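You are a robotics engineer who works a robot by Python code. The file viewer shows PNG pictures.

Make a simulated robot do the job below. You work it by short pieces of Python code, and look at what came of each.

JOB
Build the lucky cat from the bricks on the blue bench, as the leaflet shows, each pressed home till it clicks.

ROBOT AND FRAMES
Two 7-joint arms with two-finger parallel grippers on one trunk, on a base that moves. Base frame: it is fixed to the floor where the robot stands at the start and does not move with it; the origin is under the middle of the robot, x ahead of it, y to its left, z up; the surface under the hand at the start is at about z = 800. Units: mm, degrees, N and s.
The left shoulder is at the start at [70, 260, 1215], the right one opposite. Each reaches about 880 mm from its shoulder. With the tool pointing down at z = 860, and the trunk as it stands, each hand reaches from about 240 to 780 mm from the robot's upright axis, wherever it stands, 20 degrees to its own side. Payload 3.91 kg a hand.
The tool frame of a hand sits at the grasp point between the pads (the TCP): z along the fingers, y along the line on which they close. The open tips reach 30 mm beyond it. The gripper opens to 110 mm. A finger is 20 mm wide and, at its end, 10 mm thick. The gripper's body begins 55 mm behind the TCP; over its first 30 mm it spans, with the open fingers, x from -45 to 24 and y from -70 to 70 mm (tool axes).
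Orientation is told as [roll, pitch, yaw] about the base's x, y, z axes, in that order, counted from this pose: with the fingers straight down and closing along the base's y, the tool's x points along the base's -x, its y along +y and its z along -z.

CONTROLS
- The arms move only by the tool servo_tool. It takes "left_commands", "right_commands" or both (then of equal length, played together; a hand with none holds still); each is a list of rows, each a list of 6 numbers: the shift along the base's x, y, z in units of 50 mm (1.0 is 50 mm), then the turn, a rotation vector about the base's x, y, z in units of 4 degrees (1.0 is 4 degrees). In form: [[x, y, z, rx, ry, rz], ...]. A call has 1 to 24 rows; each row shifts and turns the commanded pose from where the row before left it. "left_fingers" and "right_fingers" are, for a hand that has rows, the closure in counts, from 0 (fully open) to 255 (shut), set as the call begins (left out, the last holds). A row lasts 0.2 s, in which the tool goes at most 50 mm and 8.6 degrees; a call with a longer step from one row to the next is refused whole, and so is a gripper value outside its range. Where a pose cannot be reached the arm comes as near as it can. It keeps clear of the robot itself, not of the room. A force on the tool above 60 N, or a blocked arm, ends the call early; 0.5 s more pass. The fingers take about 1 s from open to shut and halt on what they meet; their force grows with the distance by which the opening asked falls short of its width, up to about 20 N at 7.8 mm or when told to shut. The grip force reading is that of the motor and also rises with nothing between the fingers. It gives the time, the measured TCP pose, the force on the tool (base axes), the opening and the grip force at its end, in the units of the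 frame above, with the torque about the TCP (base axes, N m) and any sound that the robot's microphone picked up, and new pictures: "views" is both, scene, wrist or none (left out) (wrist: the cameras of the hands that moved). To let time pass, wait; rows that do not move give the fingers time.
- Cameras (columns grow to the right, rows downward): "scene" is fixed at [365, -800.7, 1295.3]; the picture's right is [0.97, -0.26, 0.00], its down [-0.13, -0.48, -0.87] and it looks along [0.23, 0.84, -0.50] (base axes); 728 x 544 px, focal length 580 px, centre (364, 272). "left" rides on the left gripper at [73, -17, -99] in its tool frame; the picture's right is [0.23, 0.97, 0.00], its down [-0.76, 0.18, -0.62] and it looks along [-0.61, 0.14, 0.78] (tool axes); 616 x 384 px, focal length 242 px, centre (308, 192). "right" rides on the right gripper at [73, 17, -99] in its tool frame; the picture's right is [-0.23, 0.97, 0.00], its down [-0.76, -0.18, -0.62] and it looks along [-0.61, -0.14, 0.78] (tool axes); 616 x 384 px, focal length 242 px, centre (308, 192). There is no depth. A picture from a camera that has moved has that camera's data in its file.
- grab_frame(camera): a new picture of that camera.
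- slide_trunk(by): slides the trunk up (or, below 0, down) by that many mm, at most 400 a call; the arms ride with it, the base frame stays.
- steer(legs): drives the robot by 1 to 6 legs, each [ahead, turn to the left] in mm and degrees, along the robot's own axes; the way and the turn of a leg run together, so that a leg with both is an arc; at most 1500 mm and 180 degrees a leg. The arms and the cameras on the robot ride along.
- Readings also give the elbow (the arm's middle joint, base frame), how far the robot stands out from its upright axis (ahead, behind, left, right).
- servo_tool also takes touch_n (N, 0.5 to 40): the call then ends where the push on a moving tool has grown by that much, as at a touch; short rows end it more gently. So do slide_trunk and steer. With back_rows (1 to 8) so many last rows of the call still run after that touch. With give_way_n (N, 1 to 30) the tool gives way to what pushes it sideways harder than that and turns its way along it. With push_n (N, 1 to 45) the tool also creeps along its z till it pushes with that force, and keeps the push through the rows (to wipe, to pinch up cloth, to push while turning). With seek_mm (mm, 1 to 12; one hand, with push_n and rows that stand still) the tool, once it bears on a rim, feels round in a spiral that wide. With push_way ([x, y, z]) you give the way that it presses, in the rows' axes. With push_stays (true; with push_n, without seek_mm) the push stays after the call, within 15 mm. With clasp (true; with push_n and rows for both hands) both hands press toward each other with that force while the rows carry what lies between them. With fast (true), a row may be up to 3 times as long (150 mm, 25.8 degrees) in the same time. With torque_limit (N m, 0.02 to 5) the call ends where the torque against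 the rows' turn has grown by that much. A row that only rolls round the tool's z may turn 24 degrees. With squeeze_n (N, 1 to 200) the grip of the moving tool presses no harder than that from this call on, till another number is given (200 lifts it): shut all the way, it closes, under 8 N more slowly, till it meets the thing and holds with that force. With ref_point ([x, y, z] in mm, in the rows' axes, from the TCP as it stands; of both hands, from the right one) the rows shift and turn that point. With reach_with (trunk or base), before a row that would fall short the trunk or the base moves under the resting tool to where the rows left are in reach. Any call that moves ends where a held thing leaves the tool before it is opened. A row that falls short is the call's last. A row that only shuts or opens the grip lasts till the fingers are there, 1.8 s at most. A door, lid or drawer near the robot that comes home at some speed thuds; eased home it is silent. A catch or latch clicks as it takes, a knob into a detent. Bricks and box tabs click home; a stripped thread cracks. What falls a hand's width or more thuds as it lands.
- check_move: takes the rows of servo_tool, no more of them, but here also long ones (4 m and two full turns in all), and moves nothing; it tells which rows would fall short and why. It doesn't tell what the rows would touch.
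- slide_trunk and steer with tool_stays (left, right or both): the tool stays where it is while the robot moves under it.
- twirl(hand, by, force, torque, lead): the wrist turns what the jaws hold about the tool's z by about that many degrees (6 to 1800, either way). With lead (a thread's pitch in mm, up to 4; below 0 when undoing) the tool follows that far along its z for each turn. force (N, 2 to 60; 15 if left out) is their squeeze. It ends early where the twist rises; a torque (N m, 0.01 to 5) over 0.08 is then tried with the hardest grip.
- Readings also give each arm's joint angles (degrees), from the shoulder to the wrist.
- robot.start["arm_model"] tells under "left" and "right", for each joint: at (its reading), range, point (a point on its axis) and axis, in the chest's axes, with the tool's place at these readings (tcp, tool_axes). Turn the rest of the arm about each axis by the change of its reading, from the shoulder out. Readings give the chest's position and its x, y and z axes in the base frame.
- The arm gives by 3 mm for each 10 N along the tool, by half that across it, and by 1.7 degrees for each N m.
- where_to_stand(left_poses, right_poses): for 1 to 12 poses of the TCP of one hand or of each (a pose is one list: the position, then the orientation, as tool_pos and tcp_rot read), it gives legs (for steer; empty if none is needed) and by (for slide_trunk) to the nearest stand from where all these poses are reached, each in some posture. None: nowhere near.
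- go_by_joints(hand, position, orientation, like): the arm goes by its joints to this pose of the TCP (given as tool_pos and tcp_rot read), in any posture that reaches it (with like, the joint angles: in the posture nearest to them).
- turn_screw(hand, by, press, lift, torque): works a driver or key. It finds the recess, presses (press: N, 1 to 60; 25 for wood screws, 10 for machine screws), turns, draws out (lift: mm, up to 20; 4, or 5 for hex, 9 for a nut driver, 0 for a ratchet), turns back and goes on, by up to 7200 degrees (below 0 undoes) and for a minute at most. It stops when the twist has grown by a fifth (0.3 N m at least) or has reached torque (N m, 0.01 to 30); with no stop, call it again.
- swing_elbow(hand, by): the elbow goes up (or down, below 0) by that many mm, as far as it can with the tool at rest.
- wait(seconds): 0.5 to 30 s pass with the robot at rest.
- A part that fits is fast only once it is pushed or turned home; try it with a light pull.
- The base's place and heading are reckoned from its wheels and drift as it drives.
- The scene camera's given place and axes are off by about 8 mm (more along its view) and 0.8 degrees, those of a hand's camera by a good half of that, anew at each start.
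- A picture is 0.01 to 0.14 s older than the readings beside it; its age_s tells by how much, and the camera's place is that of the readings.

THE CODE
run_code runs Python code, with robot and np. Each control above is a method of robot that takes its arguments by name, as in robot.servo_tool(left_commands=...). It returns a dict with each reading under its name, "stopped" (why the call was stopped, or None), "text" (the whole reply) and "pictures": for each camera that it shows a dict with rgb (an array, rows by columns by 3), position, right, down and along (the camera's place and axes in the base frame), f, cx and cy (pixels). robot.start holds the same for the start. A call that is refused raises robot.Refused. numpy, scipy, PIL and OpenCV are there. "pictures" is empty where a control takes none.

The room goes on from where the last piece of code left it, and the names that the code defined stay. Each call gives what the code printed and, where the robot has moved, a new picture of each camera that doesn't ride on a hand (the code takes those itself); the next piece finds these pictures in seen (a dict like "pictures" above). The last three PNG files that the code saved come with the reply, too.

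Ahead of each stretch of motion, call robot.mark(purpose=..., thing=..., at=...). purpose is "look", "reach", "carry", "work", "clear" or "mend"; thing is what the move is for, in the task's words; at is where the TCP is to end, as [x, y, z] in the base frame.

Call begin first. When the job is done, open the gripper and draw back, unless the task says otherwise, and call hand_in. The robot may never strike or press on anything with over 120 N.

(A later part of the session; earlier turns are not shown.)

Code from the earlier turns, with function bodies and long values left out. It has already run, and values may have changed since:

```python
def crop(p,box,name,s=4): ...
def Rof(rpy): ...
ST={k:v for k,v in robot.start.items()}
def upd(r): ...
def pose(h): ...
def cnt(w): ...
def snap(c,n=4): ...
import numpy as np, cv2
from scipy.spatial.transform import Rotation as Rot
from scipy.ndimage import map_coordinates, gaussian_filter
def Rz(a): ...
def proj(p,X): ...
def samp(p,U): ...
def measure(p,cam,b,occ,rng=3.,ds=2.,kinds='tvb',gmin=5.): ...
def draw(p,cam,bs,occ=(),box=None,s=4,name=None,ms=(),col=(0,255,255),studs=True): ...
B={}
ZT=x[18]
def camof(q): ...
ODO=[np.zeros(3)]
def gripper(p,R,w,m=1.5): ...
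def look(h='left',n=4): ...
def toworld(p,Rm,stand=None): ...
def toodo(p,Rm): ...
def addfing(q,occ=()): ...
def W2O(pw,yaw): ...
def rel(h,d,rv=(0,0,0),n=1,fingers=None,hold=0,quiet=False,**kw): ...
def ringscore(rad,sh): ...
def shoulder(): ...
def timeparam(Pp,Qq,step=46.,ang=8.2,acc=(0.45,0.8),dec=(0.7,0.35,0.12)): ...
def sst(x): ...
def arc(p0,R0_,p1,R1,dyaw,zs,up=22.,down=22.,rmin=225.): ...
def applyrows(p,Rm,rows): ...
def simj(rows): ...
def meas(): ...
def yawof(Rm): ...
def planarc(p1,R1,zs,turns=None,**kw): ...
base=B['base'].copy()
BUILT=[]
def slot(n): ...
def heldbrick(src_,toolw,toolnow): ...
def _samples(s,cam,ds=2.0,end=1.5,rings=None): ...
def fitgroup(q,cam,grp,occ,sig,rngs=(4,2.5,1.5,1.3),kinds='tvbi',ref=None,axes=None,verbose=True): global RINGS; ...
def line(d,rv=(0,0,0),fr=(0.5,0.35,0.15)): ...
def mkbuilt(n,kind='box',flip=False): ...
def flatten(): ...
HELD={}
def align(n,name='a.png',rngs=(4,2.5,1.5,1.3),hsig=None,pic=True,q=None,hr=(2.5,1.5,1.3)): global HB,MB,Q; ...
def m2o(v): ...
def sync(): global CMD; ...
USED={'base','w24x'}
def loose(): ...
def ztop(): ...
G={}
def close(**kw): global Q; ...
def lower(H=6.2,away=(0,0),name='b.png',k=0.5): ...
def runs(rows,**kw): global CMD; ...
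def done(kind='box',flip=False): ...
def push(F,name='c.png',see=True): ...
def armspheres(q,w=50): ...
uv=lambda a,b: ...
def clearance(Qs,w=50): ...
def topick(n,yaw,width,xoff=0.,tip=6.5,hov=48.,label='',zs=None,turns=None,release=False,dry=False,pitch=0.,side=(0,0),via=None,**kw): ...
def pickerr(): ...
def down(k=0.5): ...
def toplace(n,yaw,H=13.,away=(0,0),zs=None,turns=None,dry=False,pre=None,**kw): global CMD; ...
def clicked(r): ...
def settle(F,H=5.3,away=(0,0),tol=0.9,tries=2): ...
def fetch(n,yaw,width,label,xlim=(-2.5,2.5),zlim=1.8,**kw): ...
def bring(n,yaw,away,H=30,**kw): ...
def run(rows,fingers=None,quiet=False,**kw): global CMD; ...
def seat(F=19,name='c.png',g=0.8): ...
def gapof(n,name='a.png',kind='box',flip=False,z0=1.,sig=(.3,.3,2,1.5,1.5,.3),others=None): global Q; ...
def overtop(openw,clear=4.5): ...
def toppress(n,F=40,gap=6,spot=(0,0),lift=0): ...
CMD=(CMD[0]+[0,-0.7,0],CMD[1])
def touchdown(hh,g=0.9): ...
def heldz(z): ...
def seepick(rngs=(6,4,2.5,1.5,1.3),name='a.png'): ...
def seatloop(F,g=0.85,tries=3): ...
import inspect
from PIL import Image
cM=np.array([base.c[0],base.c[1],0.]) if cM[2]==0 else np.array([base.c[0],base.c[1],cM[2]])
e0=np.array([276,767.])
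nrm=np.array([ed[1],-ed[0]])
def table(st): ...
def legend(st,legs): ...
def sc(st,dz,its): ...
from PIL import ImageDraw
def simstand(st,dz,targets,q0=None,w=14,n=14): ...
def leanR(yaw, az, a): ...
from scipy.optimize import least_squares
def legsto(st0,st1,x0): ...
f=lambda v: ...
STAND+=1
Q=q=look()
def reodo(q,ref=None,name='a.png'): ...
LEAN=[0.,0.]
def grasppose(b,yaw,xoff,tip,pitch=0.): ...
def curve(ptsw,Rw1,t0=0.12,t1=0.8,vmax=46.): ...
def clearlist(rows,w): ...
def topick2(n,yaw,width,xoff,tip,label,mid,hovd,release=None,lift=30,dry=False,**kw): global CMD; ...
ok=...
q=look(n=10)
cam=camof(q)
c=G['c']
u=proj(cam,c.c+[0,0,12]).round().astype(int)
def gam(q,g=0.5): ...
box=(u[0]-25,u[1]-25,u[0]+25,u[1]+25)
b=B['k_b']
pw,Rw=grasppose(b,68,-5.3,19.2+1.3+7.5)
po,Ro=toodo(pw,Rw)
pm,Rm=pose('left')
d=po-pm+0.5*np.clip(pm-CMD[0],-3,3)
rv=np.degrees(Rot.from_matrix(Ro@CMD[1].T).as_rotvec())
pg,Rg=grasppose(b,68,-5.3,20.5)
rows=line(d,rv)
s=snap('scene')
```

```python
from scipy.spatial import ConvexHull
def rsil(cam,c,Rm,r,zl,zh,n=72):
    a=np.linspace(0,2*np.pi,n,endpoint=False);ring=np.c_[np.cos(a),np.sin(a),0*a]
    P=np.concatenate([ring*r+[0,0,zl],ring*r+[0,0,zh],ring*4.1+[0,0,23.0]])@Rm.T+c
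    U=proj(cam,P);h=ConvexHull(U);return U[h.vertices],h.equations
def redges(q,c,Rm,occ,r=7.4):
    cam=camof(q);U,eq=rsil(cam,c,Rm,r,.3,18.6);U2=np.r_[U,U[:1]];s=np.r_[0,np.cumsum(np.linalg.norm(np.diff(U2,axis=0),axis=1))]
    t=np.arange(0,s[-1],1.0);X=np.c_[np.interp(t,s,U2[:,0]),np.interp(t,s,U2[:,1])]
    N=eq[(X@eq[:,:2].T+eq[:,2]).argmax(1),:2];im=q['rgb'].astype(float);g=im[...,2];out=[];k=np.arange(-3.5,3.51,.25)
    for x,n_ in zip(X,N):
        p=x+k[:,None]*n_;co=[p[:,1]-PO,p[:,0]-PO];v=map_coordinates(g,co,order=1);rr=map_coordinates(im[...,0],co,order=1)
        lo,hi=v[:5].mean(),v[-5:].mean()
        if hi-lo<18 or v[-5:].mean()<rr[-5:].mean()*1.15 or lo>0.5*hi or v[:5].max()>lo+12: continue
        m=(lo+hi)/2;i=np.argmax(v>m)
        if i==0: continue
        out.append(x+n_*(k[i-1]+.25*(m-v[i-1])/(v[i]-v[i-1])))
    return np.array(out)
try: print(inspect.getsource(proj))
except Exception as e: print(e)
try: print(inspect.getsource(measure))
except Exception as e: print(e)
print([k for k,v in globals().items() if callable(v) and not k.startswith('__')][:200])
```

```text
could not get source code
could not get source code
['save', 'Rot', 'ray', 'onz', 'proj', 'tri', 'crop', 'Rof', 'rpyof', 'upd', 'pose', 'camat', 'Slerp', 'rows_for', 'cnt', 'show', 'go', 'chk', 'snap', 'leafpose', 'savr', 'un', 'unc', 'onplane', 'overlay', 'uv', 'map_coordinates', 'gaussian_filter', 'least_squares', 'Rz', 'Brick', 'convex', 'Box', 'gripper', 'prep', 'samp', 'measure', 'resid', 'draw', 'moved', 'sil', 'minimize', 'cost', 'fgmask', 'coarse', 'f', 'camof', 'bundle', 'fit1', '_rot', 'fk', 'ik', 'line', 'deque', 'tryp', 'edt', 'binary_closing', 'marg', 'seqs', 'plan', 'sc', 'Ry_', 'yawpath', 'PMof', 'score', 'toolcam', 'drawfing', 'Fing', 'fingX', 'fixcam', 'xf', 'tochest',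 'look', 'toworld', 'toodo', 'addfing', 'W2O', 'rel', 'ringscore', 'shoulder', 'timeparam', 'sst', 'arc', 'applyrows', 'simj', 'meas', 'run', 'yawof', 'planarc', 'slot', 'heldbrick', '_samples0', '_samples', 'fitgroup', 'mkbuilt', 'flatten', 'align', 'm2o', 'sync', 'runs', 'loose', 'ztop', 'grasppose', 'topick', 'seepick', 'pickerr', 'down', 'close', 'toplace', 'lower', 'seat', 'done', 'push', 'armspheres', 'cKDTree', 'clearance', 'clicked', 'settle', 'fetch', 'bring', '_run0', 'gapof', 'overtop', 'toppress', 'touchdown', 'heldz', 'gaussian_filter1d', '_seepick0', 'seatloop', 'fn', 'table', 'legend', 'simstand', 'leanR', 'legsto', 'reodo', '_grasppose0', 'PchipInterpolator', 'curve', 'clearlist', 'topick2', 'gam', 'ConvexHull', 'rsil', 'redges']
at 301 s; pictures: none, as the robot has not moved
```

```python
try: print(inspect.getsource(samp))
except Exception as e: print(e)
PO=0.0
def fitround(q,c0,Rm=np.eye(3),r=None,name=None,sz=0.3):
    cam=camof(q);c=np.array(c0,float);r0=r or 7.4
    for it in range(4):
        E=redges(q,c,Rm,(),r0)
        def res(v):
            U,eq=rsil(cam,c0+Rm@v[:3],Rm,v[3],.3,18.6);return np.r_[(E@eq[:,:2].T+eq[:,2]).max(1)/.25,v[2]/sz,(v[3]-(r or 7.4))/(.02 if r else 1)]
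        o=least_squares(res,[0,0,0,r0],loss='soft_l1');c=c0+Rm@o.x[:3];r0=o.x[3]
    pt,Rt=toworld(*q['tool']);print('  round n',len(E),'r',round(r0,2),'rms px',round(np.std(o.fun[:-2])*.25,2),'world',c,'in tool',Rt.T@(c-pt))
    if name:
        u=proj(cam,c+Rm@[0,0,12]).round().astype(int);box=(u[0]-32,u[1]-32,u[0]+32,u[1]+32);S=12
        im=Image.fromarray(gam(q,.6)['rgb']).crop(box).resize((64*S,64*S),Image.BICUBIC);d=ImageDraw.Draw(im)
        for x in rsil(cam,c,Rm,r0,.3,18.6)[0]:
            x=(x-box[:2]+.5-PO)*S;d.ellipse([x[0]-2,x[1]-2,x[0]+2,x[1]+2],fill=(0,255,255))
        for x in E:
            x=(x-box[:2]+.5-PO)*S;d.ellipse([x[0]-2,x[1]-2,x[0]+2,x[1]+2],fill=(255,60,0))
        im.save(name)
    return c,r0
qh=q
c1,RR=fitround(qh,np.array([949.33,154.13,ZT]),name='a.png')
q2=look(n=8);c2,_=fitround(q2,np.array([949.6,154.1,ZT]),r=RR,name='b.png')
```

```text
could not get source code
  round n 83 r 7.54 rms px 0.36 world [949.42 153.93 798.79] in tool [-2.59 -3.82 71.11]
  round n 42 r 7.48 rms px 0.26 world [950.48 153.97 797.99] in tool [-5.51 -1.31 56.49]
at 301 s; pictures: a.png, b.png
```

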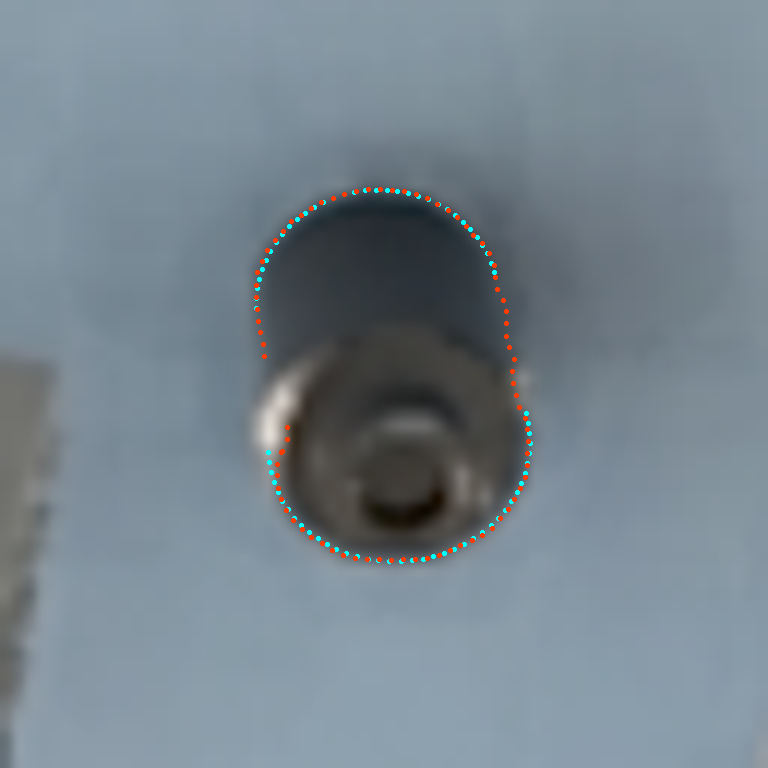

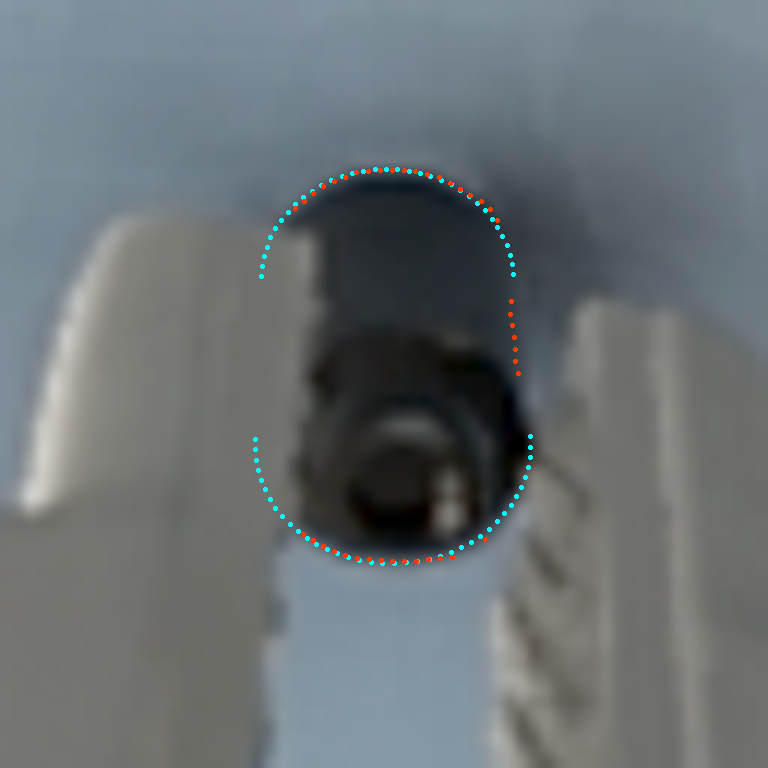

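```python
r=runs(line([0,0,-9],fr=[1/7]*7),touch_n=2.5)
q2=look(n=8);c2,_=fitround(q2,np.array([950.2,154.0,ZT]),r=RR,name='b.png',sz=.1)
```

```text
t 303.1 pos [948.6, 137.9, 850.1] [2.9, 0.3, 67.3] F [-1.0, 0.0, 1.3] w 12.2 j7 -143.3 lag [-0.01 -0.77  3.54]
   >> stopped in row 7 (left hand): the force on the tool changed by as much as was asked; the commanded pose now lies on the row's line, as far along as th
  round n 35 r 7.55 rms px 0.19 world [949.03 153.31 798.66] in tool [-5.83 -0.42 50.5 ]
at 303 s; pictures: scene, b.png
```

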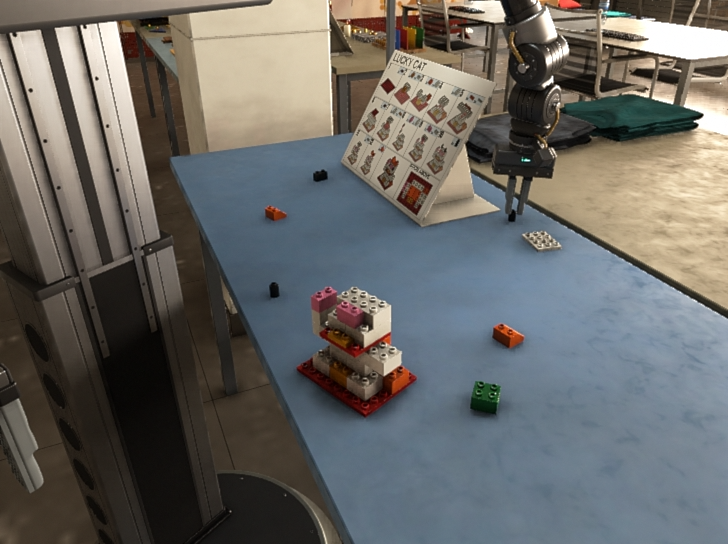

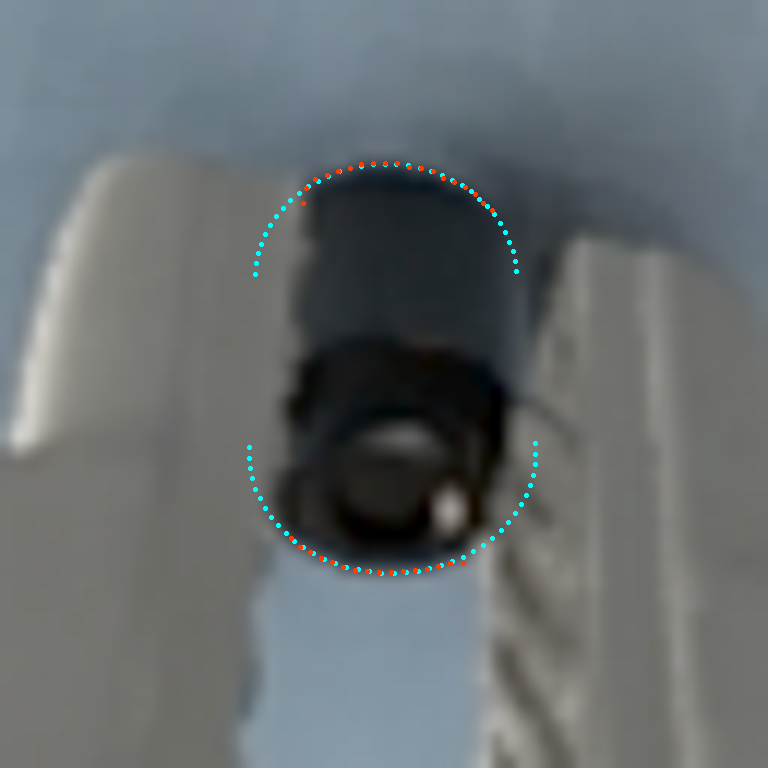

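```python
r=run([[0]*6],fingers=255);print(r['left_gripper_force'])
q3=look(n=8);pt,Rt=toworld(*q3['tool']);Rup=Rt@np.diag([-1,1,-1.])
c3,_=fitround(q3,pt+Rt@[-5.8,0,50.5],Rm=Rup,r=RR,name='b.png',sz=.1)
s=snap('scene');crop(s,(480,170,550,240),'a.png',10)
```

```text
t 303.9 pos [948.2, 139.6, 849.2] [3.1, 0.1, 67.3] F [0.4, 0.6, 0.4] w 8.5 j7 -143.3 lag [-0.41  0.93 -0.9 ]
19.5
  round n 25 r 7.55 rms px 0.14 world [949.4  154.79 798.58] in tool [-5.85 -0.8  50.49]
at 304 s; pictures: scene, b.png, a.png
```

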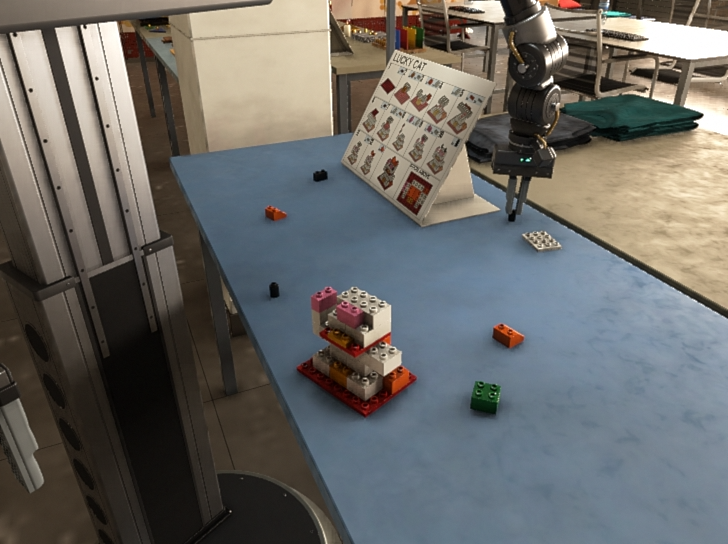

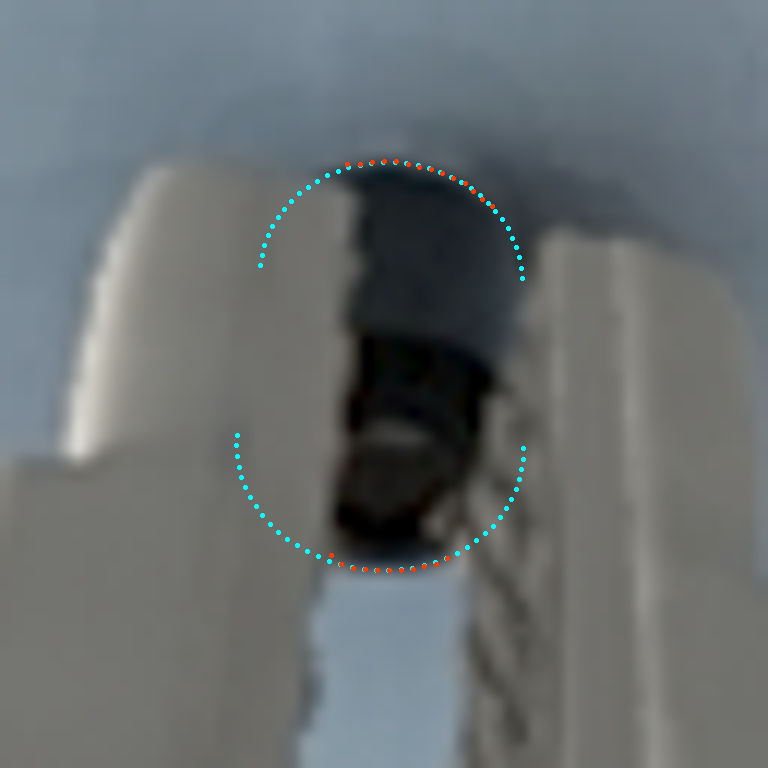

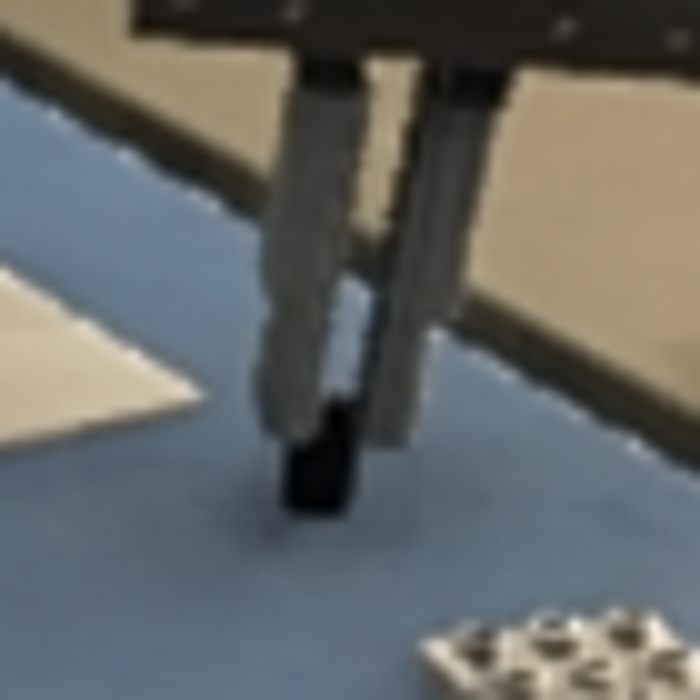

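```python
h=B['k_b'].copy();h.c=np.array([-5.85,0,50.5]);h.R=np.diag([-1,1,-1.]);HELD['b']=h;USED.add('k_b');LEAN[:]=[0,0]
def alignr(n,name='a.png',rngs=(4,3,2,1.5,1.3)):
    global Q
    Q=q=look(n=6);pt,Rt=toworld(*q['tool']);q['occ']=gripper(pt,Rt,q['w']);cam=camof(q);h=HELD['b'];hb=h.copy();hb.c=pt+Rt@h.c;hb.R=Rt@h.R
    grp=[b.copy() for b in [base]+BUILT];fitgroup(q,cam,grp,q['occ']+[hb],[10,10,.7,.15,.15,3],rngs,ref=base.W(slot(n)));g=grp[0]
    e_=g.R.T@(hb.c-g.c)-slot(n);er=np.degrees(Rot.from_rotvec(np.cross(g.R[:,2],hb.R[:,2])).as_rotvec())@g.R;er[2]=0
    print('  ERR',e_,'tilt',er,'model',g.c,round(g.yaw,2))
    base.c=g.c.copy();base.c[2]=ZT;base.R=Rz(g.yaw)
    for i,b in enumerate(BUILT):
        k=np.round((b.yaw-base.yaw)/180)%2;BUILT[i]=mkbuilt(b.name,b.kind,bool(k))
    u=proj(cam,hb.c+[0,0,8]).round().astype(int);draw(gam(q,.75),cam,grp+[hb],q['occ'],box=(u[0]-70,max(0,u[1]-75),u[0]+70,u[1]+55),s=7,name=name)
    G['e']=(e_,er);G['mt']=(g,pt,Rt);return e_,er
def toplace2(n,yaw,H,away,mid,dry=False,**kw):
    Rt=Rof([0,0,yaw]);h=HELD['b'];st_=base.W(slot(n))-Rt@h.c;p1=st_+base.R@[away[0],away[1],H];G.update(slot=n,yaw=yaw)
    p0=toworld(*CMD)[0];rows=curve(mid(p0,p1)+[p1],Rt,**kw);cl,Qs=clearlist(rows,12);txt=robot.check_move(left_commands=rows)['text'];print(len(rows),'clear',np.round(cl[:5]),Qs[-1].round(),txt)
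    if dry: print(np.round(np.cumsum(np.array(rows)[:,:3],0)*50+CMD[0]))
    if dry or min(cl)<15 or 'every row' not in txt: return False
    robot.mark(purpose='carry',thing=G['label'],at=[float(x) for x in toodo(st_,Rt)[0]]);run(rows);return True
ok=toplace2('k2',base.yaw+135,29,(2.5,-2.5),lambda p0,p1:[p0+[2,-3,12],p0+[3,-40,32],[900,20,905],[740,-120,955],p1+[70,10,18],p1+[12,0,10]],t0=.15,t1=.7)
if ok: alignr('k2',rngs=(6,4,3,2,1.5,1.3))
```

```text
17 clear [ 22.  44.  70.  98. 132.] [  72.   12. -111.  120.  -78.  -28.  -32.] every row is in reach
 t 307.6 pos [519.5, -260.7, 968.4] [0.3, 0.3, 74.4] F [0.2, 0.6, -0.2] w 8.5 j7 -31.1 lag [0.7  1.39 0.65]
  fit base x [ 0.34 -0.09 -0.8  -0.17 -0.13  0.02] sd [0.1  0.09 0.23 0.07 0.07 0.07] n 1557 med {'t': 0.36, 'b': 0.24, 'i': 0.22, 'v': 0.23}
  ERR [ 2.21 -1.22 29.42] tilt [-0.22  0.11  0.  ] model [ 520.56 -223.94  797.77] -60.13
at 308 s; pictures: scene, a.png
```

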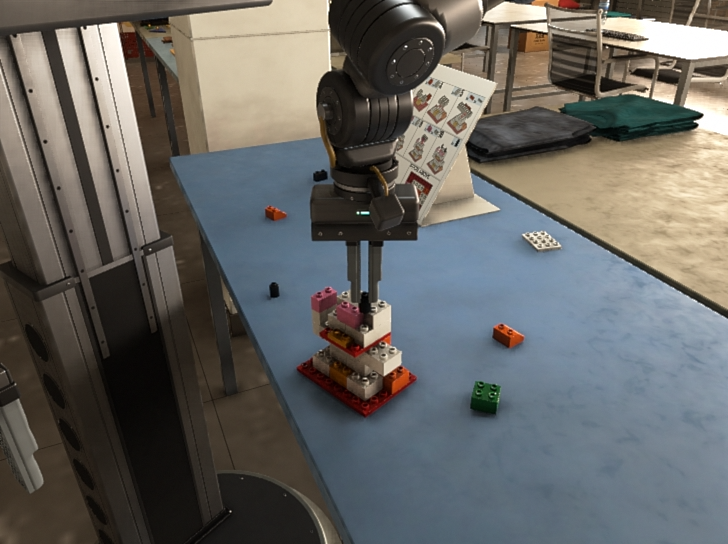

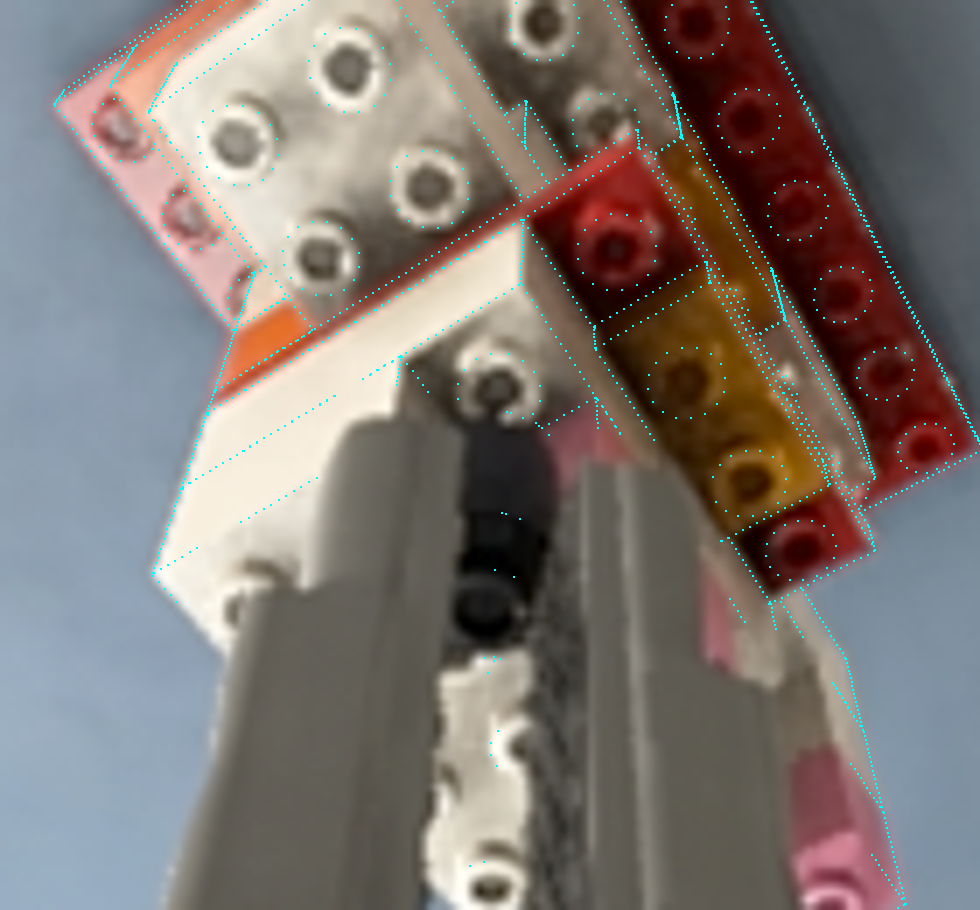

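```python
def showheld(q,name='a.png',g=.6):
    pt,Rt=toworld(*q['tool']);cam=camof(q);h=HELD['b'];c=pt+Rt@h.c;Rm=Rt@h.R
    u=proj(cam,c+Rm@[0,0,12]).round().astype(int);box=(u[0]-32,u[1]-32,u[0]+32,u[1]+32);S=12
    im=Image.fromarray(gam(q,g)['rgb']).crop(box).resize((64*S,64*S),Image.BICUBIC);d=ImageDraw.Draw(im)
    a=np.linspace(0,2*np.pi,40,endpoint=False);ring=np.c_[np.cos(a),np.sin(a),0*a]
    for x in np.r_[rsil(cam,c,Rm,RR,.3,18.6)[0],proj(cam,(ring*2.9+[0,0,23.4])@Rm.T+c)]:
        x=(x-box[:2]+.5-PO)*S;d.ellipse([x[0]-1.5,x[1]-1.5,x[0]+1.5,x[1]+1.5],fill=(0,255,255))
    im.save(name)
showheld(Q);showheld(q3,'b.png')
s=snap('scene',8);crop(s,(330,265,400,335),'c.png',11)
```

```text
at 308 s; pictures: a.png, b.png, c.png
```

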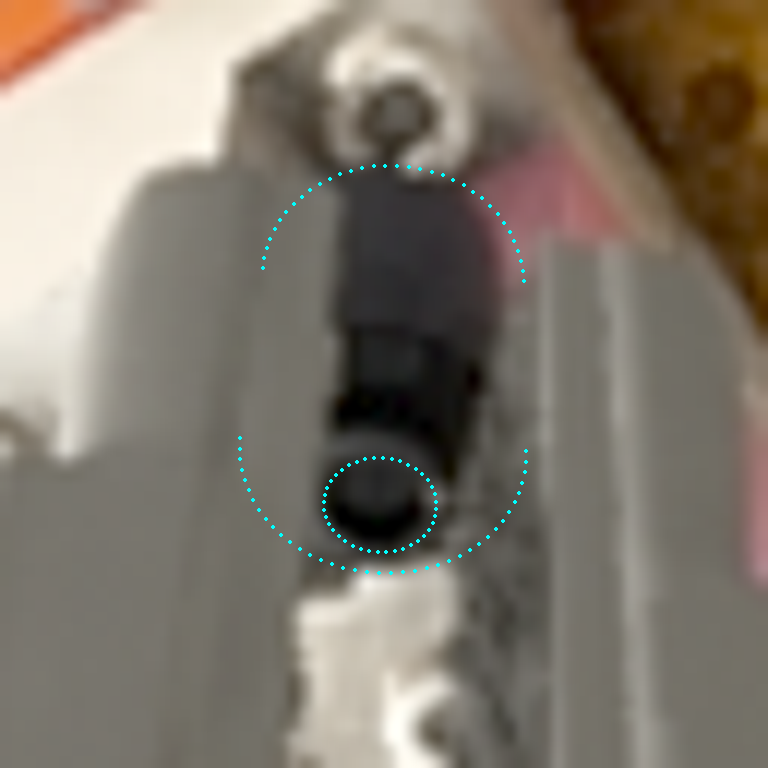

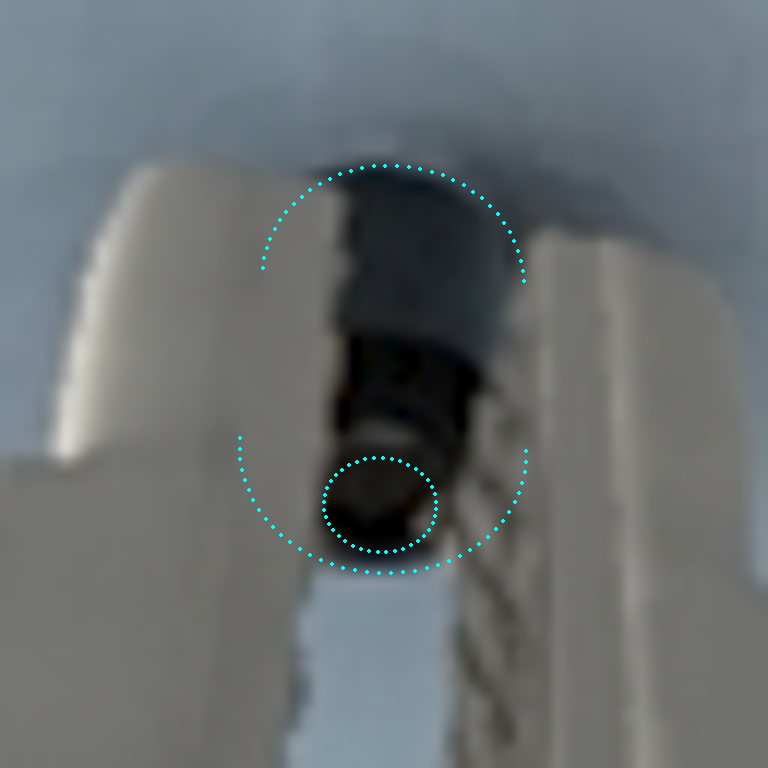

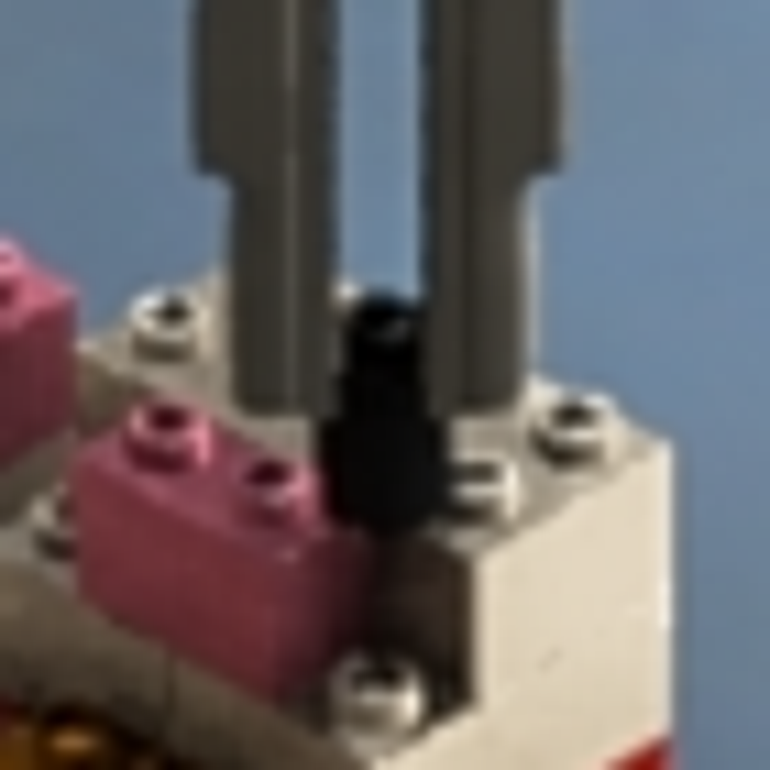

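```python
HELD['b'].c=np.array([-5.6,-0.9,50.5])
_align0=align
def align(n,name='a.png',rngs=(4,2.5,1.5,1.3),**kw):
    if HELD['b'].kind=='round': return alignr(n,name,rngs)
    return _align0(n,name=name,rngs=rngs,**kw)
alignr('k2');lower(H=6.3,away=(1.4,-1.4));showheld(Q,'a.png')
s=snap('scene',8);crop(s,(330,275,400,345),'c.png',11)
```

```text
fit base x [-0.2   0.27 -0.81 -0.17 -0.13 -0.  ] sd [0.1  0.09 0.23 0.07 0.07 0.07] n 1554 med {'t': 0.35, 'b': 0.25, 'i': 0.22, 'v': 0.22}
  ERR [ 3.03 -0.77 29.42] tilt [-0.22  0.12  0.  ] model [ 520.57 -223.93  797.77] -60.13
 t 309.2 pos [517.8, -260.2, 944.9] [0.4, 0.2, 74.4] F [0.1, 0.3, -0.7] w 8.5 j7 -35.0 lag [-0.41  0.28  0.18]
  fit base x [-0.82  0.42 -0.15 -0.2  -0.15  0.09] sd [0.09 0.08 0.19 0.06 0.07 0.06] n 1451 med {'t': 0.3, 'b': 0.24, 'i': 0.2, 'v': 0.25}
  ERR [ 1.49 -2.04  5.25] tilt [-0.2   0.12  0.  ] model [ 520.32 -223.38  798.41] -60.04
at 309 s; pictures: scene, b.png, a.png, c.png
```

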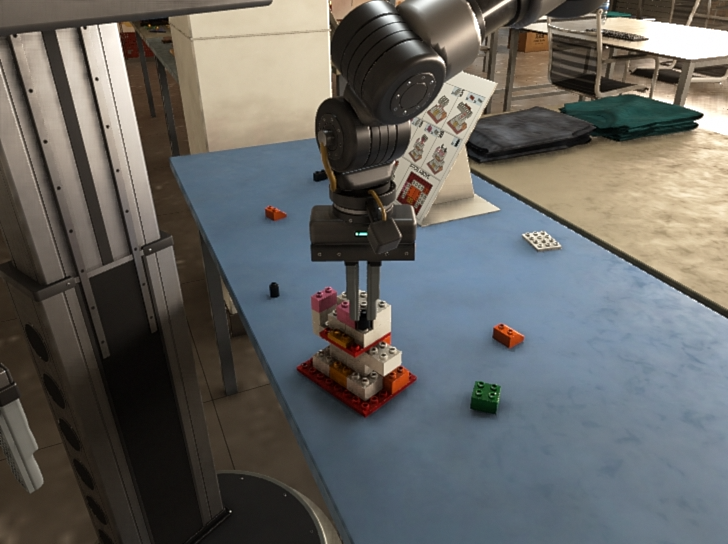

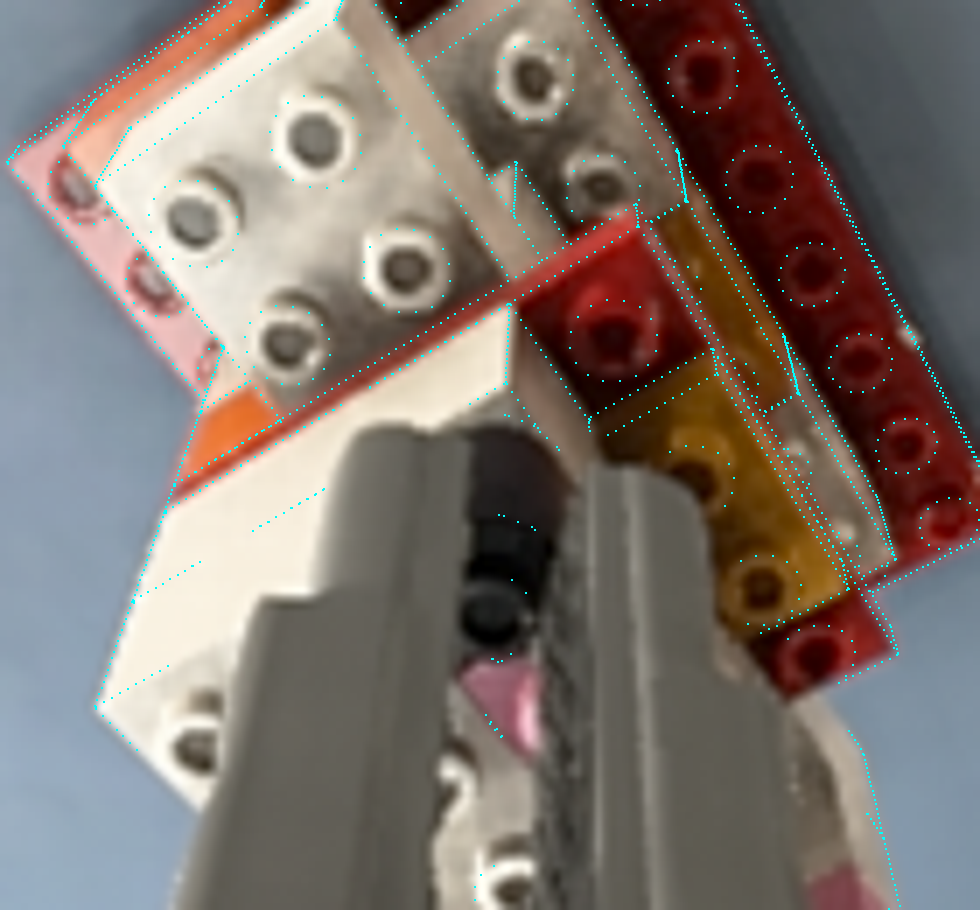

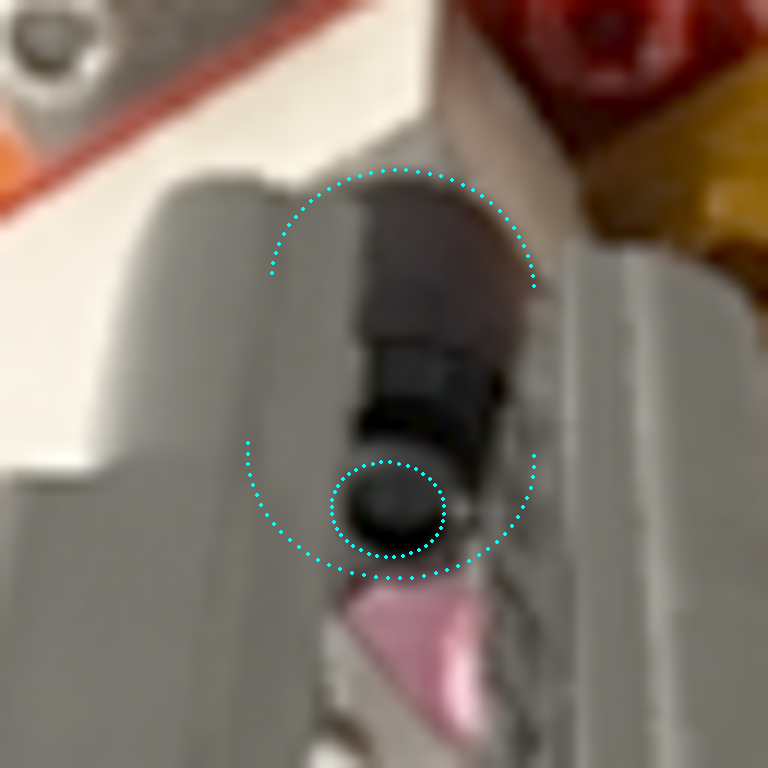

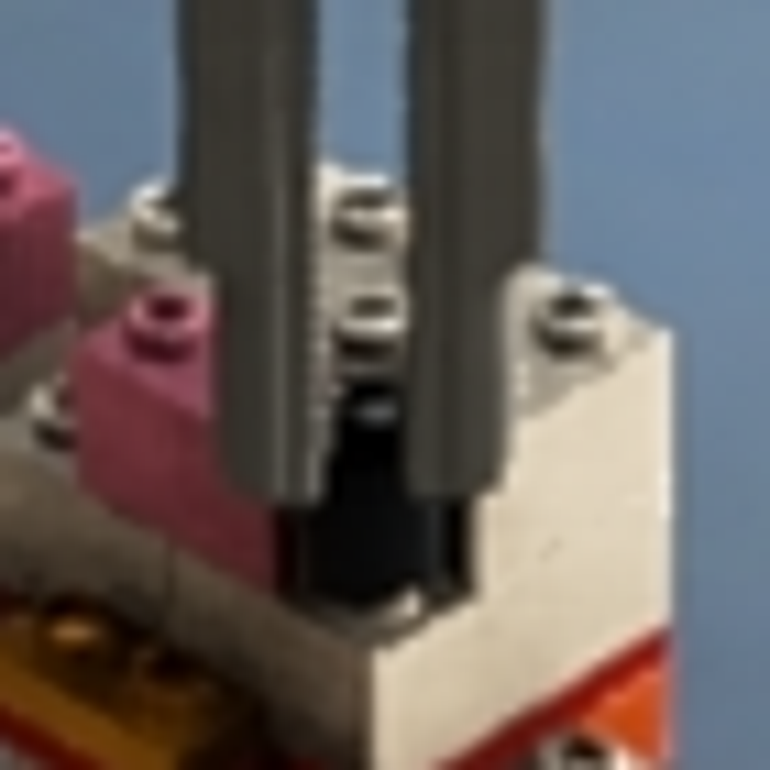

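```python
def seat2(F,d,depth,name='a.png'):
    robot.mark(purpose='work',thing=G['label'],at=[float(x) for x in CMD[0]-[0,0,G['e'][0][2]]])
    n=int(np.ceil((depth+F*.33+3.5)/1.5))
    r=runs(line(m2o(d),fr=(.8,.2))+line([0,0,-1.5*n],fr=[1/n]*n),touch_n=F)
    G['e']=align(G['slot'],name=name,rngs=(3,2.5,1.5,1.3),hsig=[1,.5,1.5,.4,1.5,.4],hr=(3,2.5,1.5,1.3));return r
HELD['b'].c=np.array([-5.85,-0.8,50.5])
r=seat2(9,[-1.4,1.95,0],5.3);print(clicked(r));showheld(Q,'b.png')
s=snap('scene',8);crop(s,(330,275,400,345),'c.png',11)
```

```text
t 311.6 pos [518.6, -258.3, 938.7] [0.4, 0.2, 74.3] F [1.1, -0.9, -0.3] w 8.4 j7 -36.0 lag [-0.56 -0.04  5.95]
   >> heard: click
   >> stopped in row 9 (left hand): the force on the tool changed by as much as was asked; the commanded pose now lies on the row's line, as far along as th
  fit base x [-0.54  0.64  0.01 -0.22 -0.09  0.03] sd [0.09 0.08 0.18 0.06 0.07 0.06] n 1467 med {'t': 0.29, 'b': 0.25, 'i': 0.25, 'v': 0.21}
  ERR [0.96 0.   0.3 ] tilt [-0.2   0.24  0.  ] model [ 520.36 -222.88  798.6 ] -60.01
True
at 312 s; pictures: scene, a.png, b.png, c.png
```

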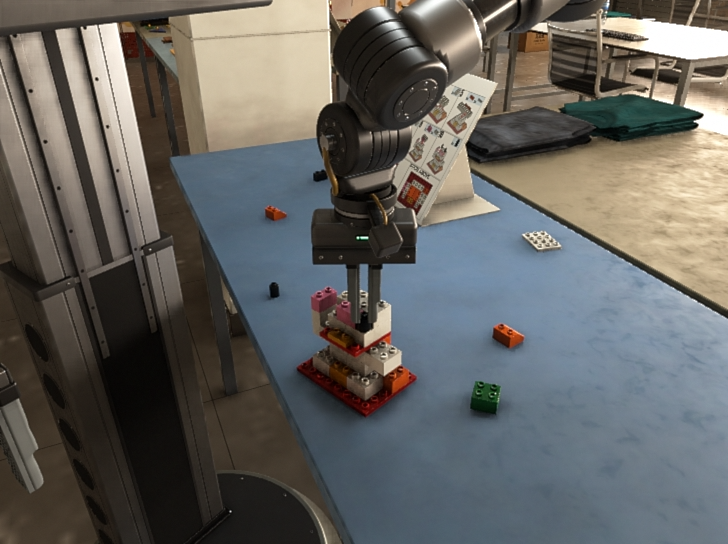

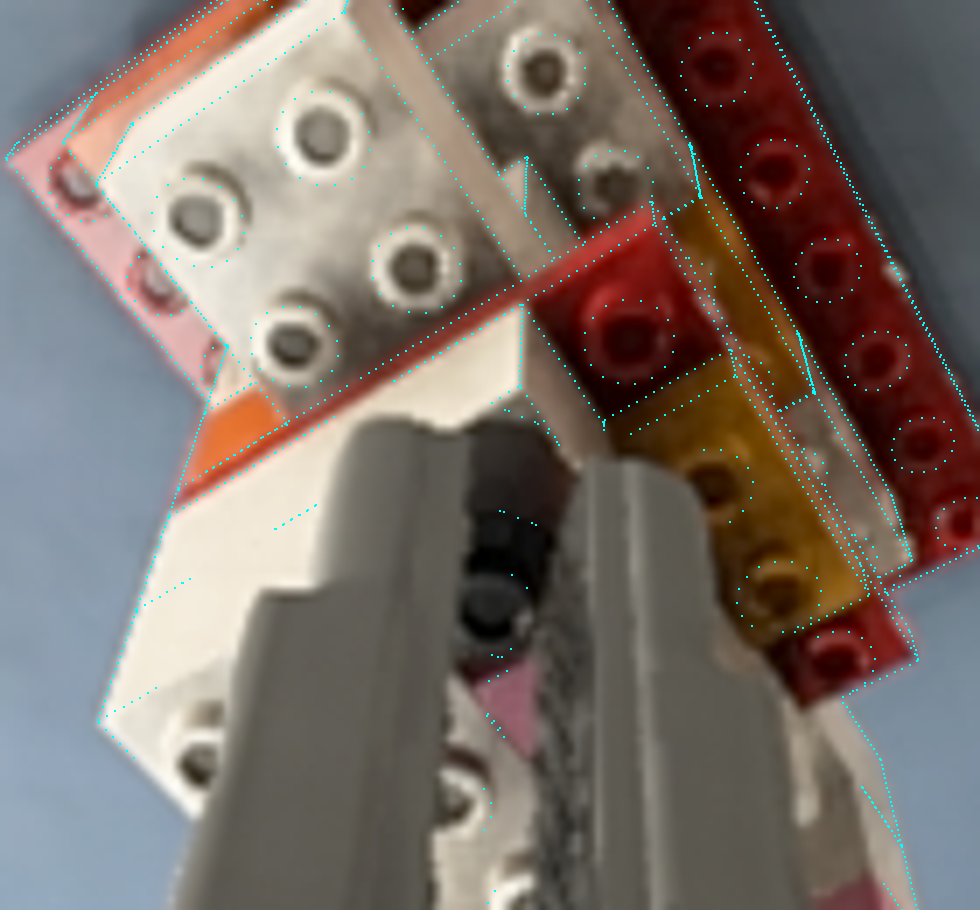

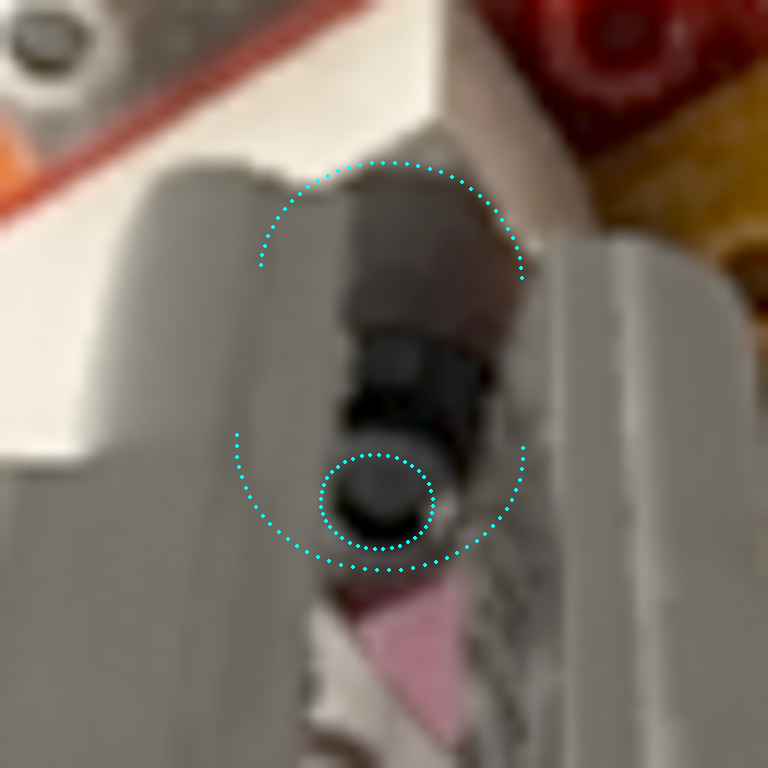

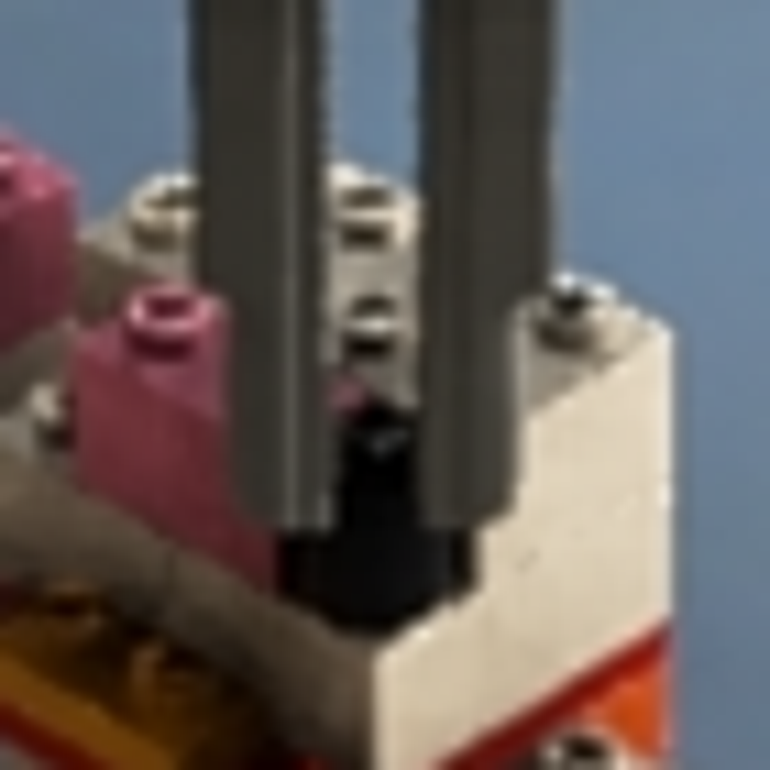

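```python
done('round');cM=np.array([base.c[0],base.c[1],cM[2]])
st0=tuple(ST['robot x, y, heading']);o=ODO[STAND];pw=toworld(np.array([st0[0],st0[1],0.]),np.eye(3))[0];stw=(pw[0],pw[1],st0[2]+o[2]);print(st0,stw)
its=['k_a','w34','s_a','s_b']
for dz in(200,165):
  res=[]
  for x in range(150,250,8):
    for y in range(0,160,10):
      if (np.array([x,y])-e0)@nrm<140: continue
      for th in range(-72,-30,3): res.append((sc((x,y,th),dz,its),x,y,th,(np.array([x,y])-e0)@nrm))
  res.sort(reverse=True);print(dz);print(np.round(res[:6]));print([round(sc(res[0][1:4],dz,[n])) for n in its])
res=[]
for a1 in range(-160,-30,10):
  for t1 in range(-60,5,5):
    for a2 in range(-160,10,10):
      for t2 in range(0,70,5):
        st=legend(stw,[[a1,t1],[a2,t2]])[-1]
        if (st[:2]-e0)@nrm<140 or not 20<st[1]<150: continue
        m=sc(st,200,its);res.append((m-.05*(abs(t1)+abs(t2)),m,a1,t1,a2,t2,*st))
res.sort(reverse=True);print(np.round(res[:6]))
```

```text
(249.5, -58.9, -55.2) (np.float64(251.7170728513273), np.float64(-56.827940890953215), np.float64(-54.59127791886379))
200
[[ 38. 190. 130. -63. 175.]
 [ 36. 174. 140. -69. 190.]
 [ 36. 182. 140. -66. 182.]
 [ 36. 198. 120. -60. 169.]
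 [ 36. 206. 110. -54. 162.]
 [ 36. 174. 150. -69. 188.]]
[40, 38, 38, 59]
165
[[ 49. 166. 150. -69. 196.]
 [ 47. 174. 130. -63. 191.]
 [ 47. 174. 140. -66. 190.]
 [ 46. 166. 140. -66. 198.]
 [ 45. 182. 130. -60. 183.]
 [ 45. 158. 150. -69. 204.]]
[49, 53, 49, 65]
[[  37.   39.  -70.  -20. -150.    5.  176.  149.  -70.]
 [  37.   39. -140.  -25.  -80.   10.  176.  148.  -70.]
 [  37.   38.  -60.  -20. -160.    5.  177.  149.  -70.]
 [  37.   38. -150.  -25.  -70.   10.  175.  148.  -70.]
 [  36.   38.  -80.  -20. -140.    5.  175.  148.  -70.]
 [  36.   38.  -70.  -25. -130.   15.  185.  130.  -65.]]
at 312 s; pictures: none, as the robot has not moved
```

```python
legs=[[-70,-22],[-140,10]];stC=legend(stw,legs)[-1];print(stC,[round(sc(stC,200,[n])) for n in its],(legend(stw,legs)[:,:2]-e0)@nrm)
top=base.c+[0,0,200]
for nm,zt,yws,ypl in(('k_a',50.5,(-15,20,60),-15),('w34',32,(88,),119.6),('s_a',36.5,(26.5,206.5),119.6),('s_b',36.5,(20,200),119.6)):
  for yw in yws:
    p=B[nm].c+[0,0,zt];Rt=Rof([0,0,yw])
    o=simstand(stC,200,[(top,Rof([0,0,100])),(p+[0,0,90],Rt),(p,Rt),(p+[0,0,100],Rt),(top,Rof([0,0,ypl])),(base.c+[0,0,145],Rof([0,0,ypl]))])
    print(nm,yw,[float(round(x[1],1)) for x in o],o[2][0].round(),o[-1][0].round(),o[1][2],o[2][2],o[2][3].round())
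```

```text
[178.81 139.2  -66.59] [42, 35, 42, 58] [143.63 146.48 149.08 151.42 153.51 155.35 156.92 158.23 159.27 160.05 161.46 163.11 165.01 167.14 169.52 172.14 175.   178.09 181.43 185.  ]
k_a -15 [0.3, 0.0, 0.2, 0.3, 0.0, 0.0] [  58.   21. -129.  116.  -54.  -48. -129.] [  80.   20. -119.   95.  -59.  -12. -144.] (352.8, 0, 31) (309.9, 0, 5) [ 672.  -46. 1205.]
k_a 20 [0.3, 0.0, 0.2, 0.3, 0.0, 0.0] [  57.   22. -127.  116.  -55.  -48.  -95.] [  79.   20. -118.   95.  -59.  -13. -144.] (364.8, 0, 37) (302.4, 0, 5) [ 675.  -39. 1201.]
k_a 60 [0.3, 0.0, 0.2, 0.3, 0.0, 0.0] [  56.   23. -125.  116.  -57.  -49.  -55.] [  79.   20. -117.   95.  -60.  -13. -144.] (357.0, 0, 19) (294.1, 0, 5) [ 677.  -32. 1197.]
w34 88 [0.3, 0.1, 0.3, 0.1, 0.0, 0.0] [  57.   55. -124.   45.  -29.   22. -106.] [  75.   21. -111.   94.  -65.  -15.  -12.] (100.6, 0, 32) (103.5, 0, 16) [ 795.  123. 1270.]
s_a 26.5 [0.3, 40.0, 34.3, 38.9, 0.0, 0.0] [  24.   53. -144.  116.   29.  -57. -169.] [  87.   15. -133.   97.  -47.   -8.   -4.] (256.4, 0, 41) (138.1, 0, 5) [ 745.  224. 1181.]
s_a 206.5 [0.3, 0.0, 0.1, 0.3, 0.0, 0.0] [-48.  56. -50. 118.  20. -49. -34.] [  87.   15. -132.   97.  -47.   -8.   -4.] (235.6, 0, 35) (191.4, 0, 35) [ 660.  445. 1244.]
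s_b 20 [0.3, 0.0, 0.2, 0.1, 0.4, 0.0] [  71.   27. -133.   56.  -37.   11. -143.] [  75.   22. -109.   94.  -66.  -16.  -12.] (335.8, 0, 31) (319.7, 0, 31) [ 716.  -53. 1279.]
s_b 200 [0.3, 0.0, 0.2, 0.1, 0.0, 0.0] [  62.   31. -104.   50.  -52.   -1.   19.] [  75.   22. -110.   94.  -66.  -16.  -12.] (287.5, 0, 5) (286.7, 0, 5) [ 719.  -26. 1245.]
at 312 s; pictures: none, as the robot has not moved
```

```python
robot.mark(purpose='clear',thing='black round brick',at=[float(x) for x in CMD[0]+[0,0,50]])
run([[0]*6],fingers=cnt(15),quiet=True)
run(line([0,0,50],fr=(.25,.45,.3)),fingers=cnt(15))
Q=qa=look();qa['occ']=gripper(*toworld(*qa['tool']),qa['w']);cam=camof(qa)
grp=[b.copy() for b in [base]+BUILT];fitgroup(qa,cam,grp,qa['occ'],[10,10,.7,.15,.15,3],(4,3,2,1.5,1.3));print(grp[0].c,grp[0].yaw,base.c,base.yaw)
PRE=(grp[0].c.copy(),grp[0].yaw);crop(gam(qa,.75),(240,80,420,250),'b.png',5)
robot.mark(purpose='reach',thing='black round brick',at=[444.,0.,850.])
r=upd(robot.steer(legs=legs));print(r['stopped'],r['robot x, y, heading'],r['left_tool_pos'],r['left_tcp_rot'],r.get('heard'))
sync();STAND+=1;ODO.append(ODO[-1].copy())
Q=q=look();q['occ']=gripper(*toworld(*q['tool']),q['w']);cam=camof(q)
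draw(q,cam,[base]+BUILT+[B['k_a'],B['g22']],q['occ'],box=(0,0,616,384),s=2,name='a.png')
```

```text
t 313.4 pos [519.2, -258.1, 991.7] [0.3, 0.1, 74.4] F [-0.4, 0.7, 0.1] w 15.5 j7 -27.0 lag [0.12 0.19 3.01]
  fit base x [ 0.2   0.91  0.3  -0.14 -0.13  0.1 ] sd [0.09 0.09 0.24 0.06 0.07 0.07] n 1721 med {'t': 0.3, 'b': 0.29, 'i': 0.26, 'v': 0.3}
[ 521.25 -222.6   798.95] -59.9152827681475 [ 520.36 -222.88  798.65] -60.01103605426881
None [182.1, 143.5, -67.8] [399.7, -114.4, 990.0] [0.2, 0.2, 61.4] None
at 316 s; pictures: scene, b.png, a.png
```

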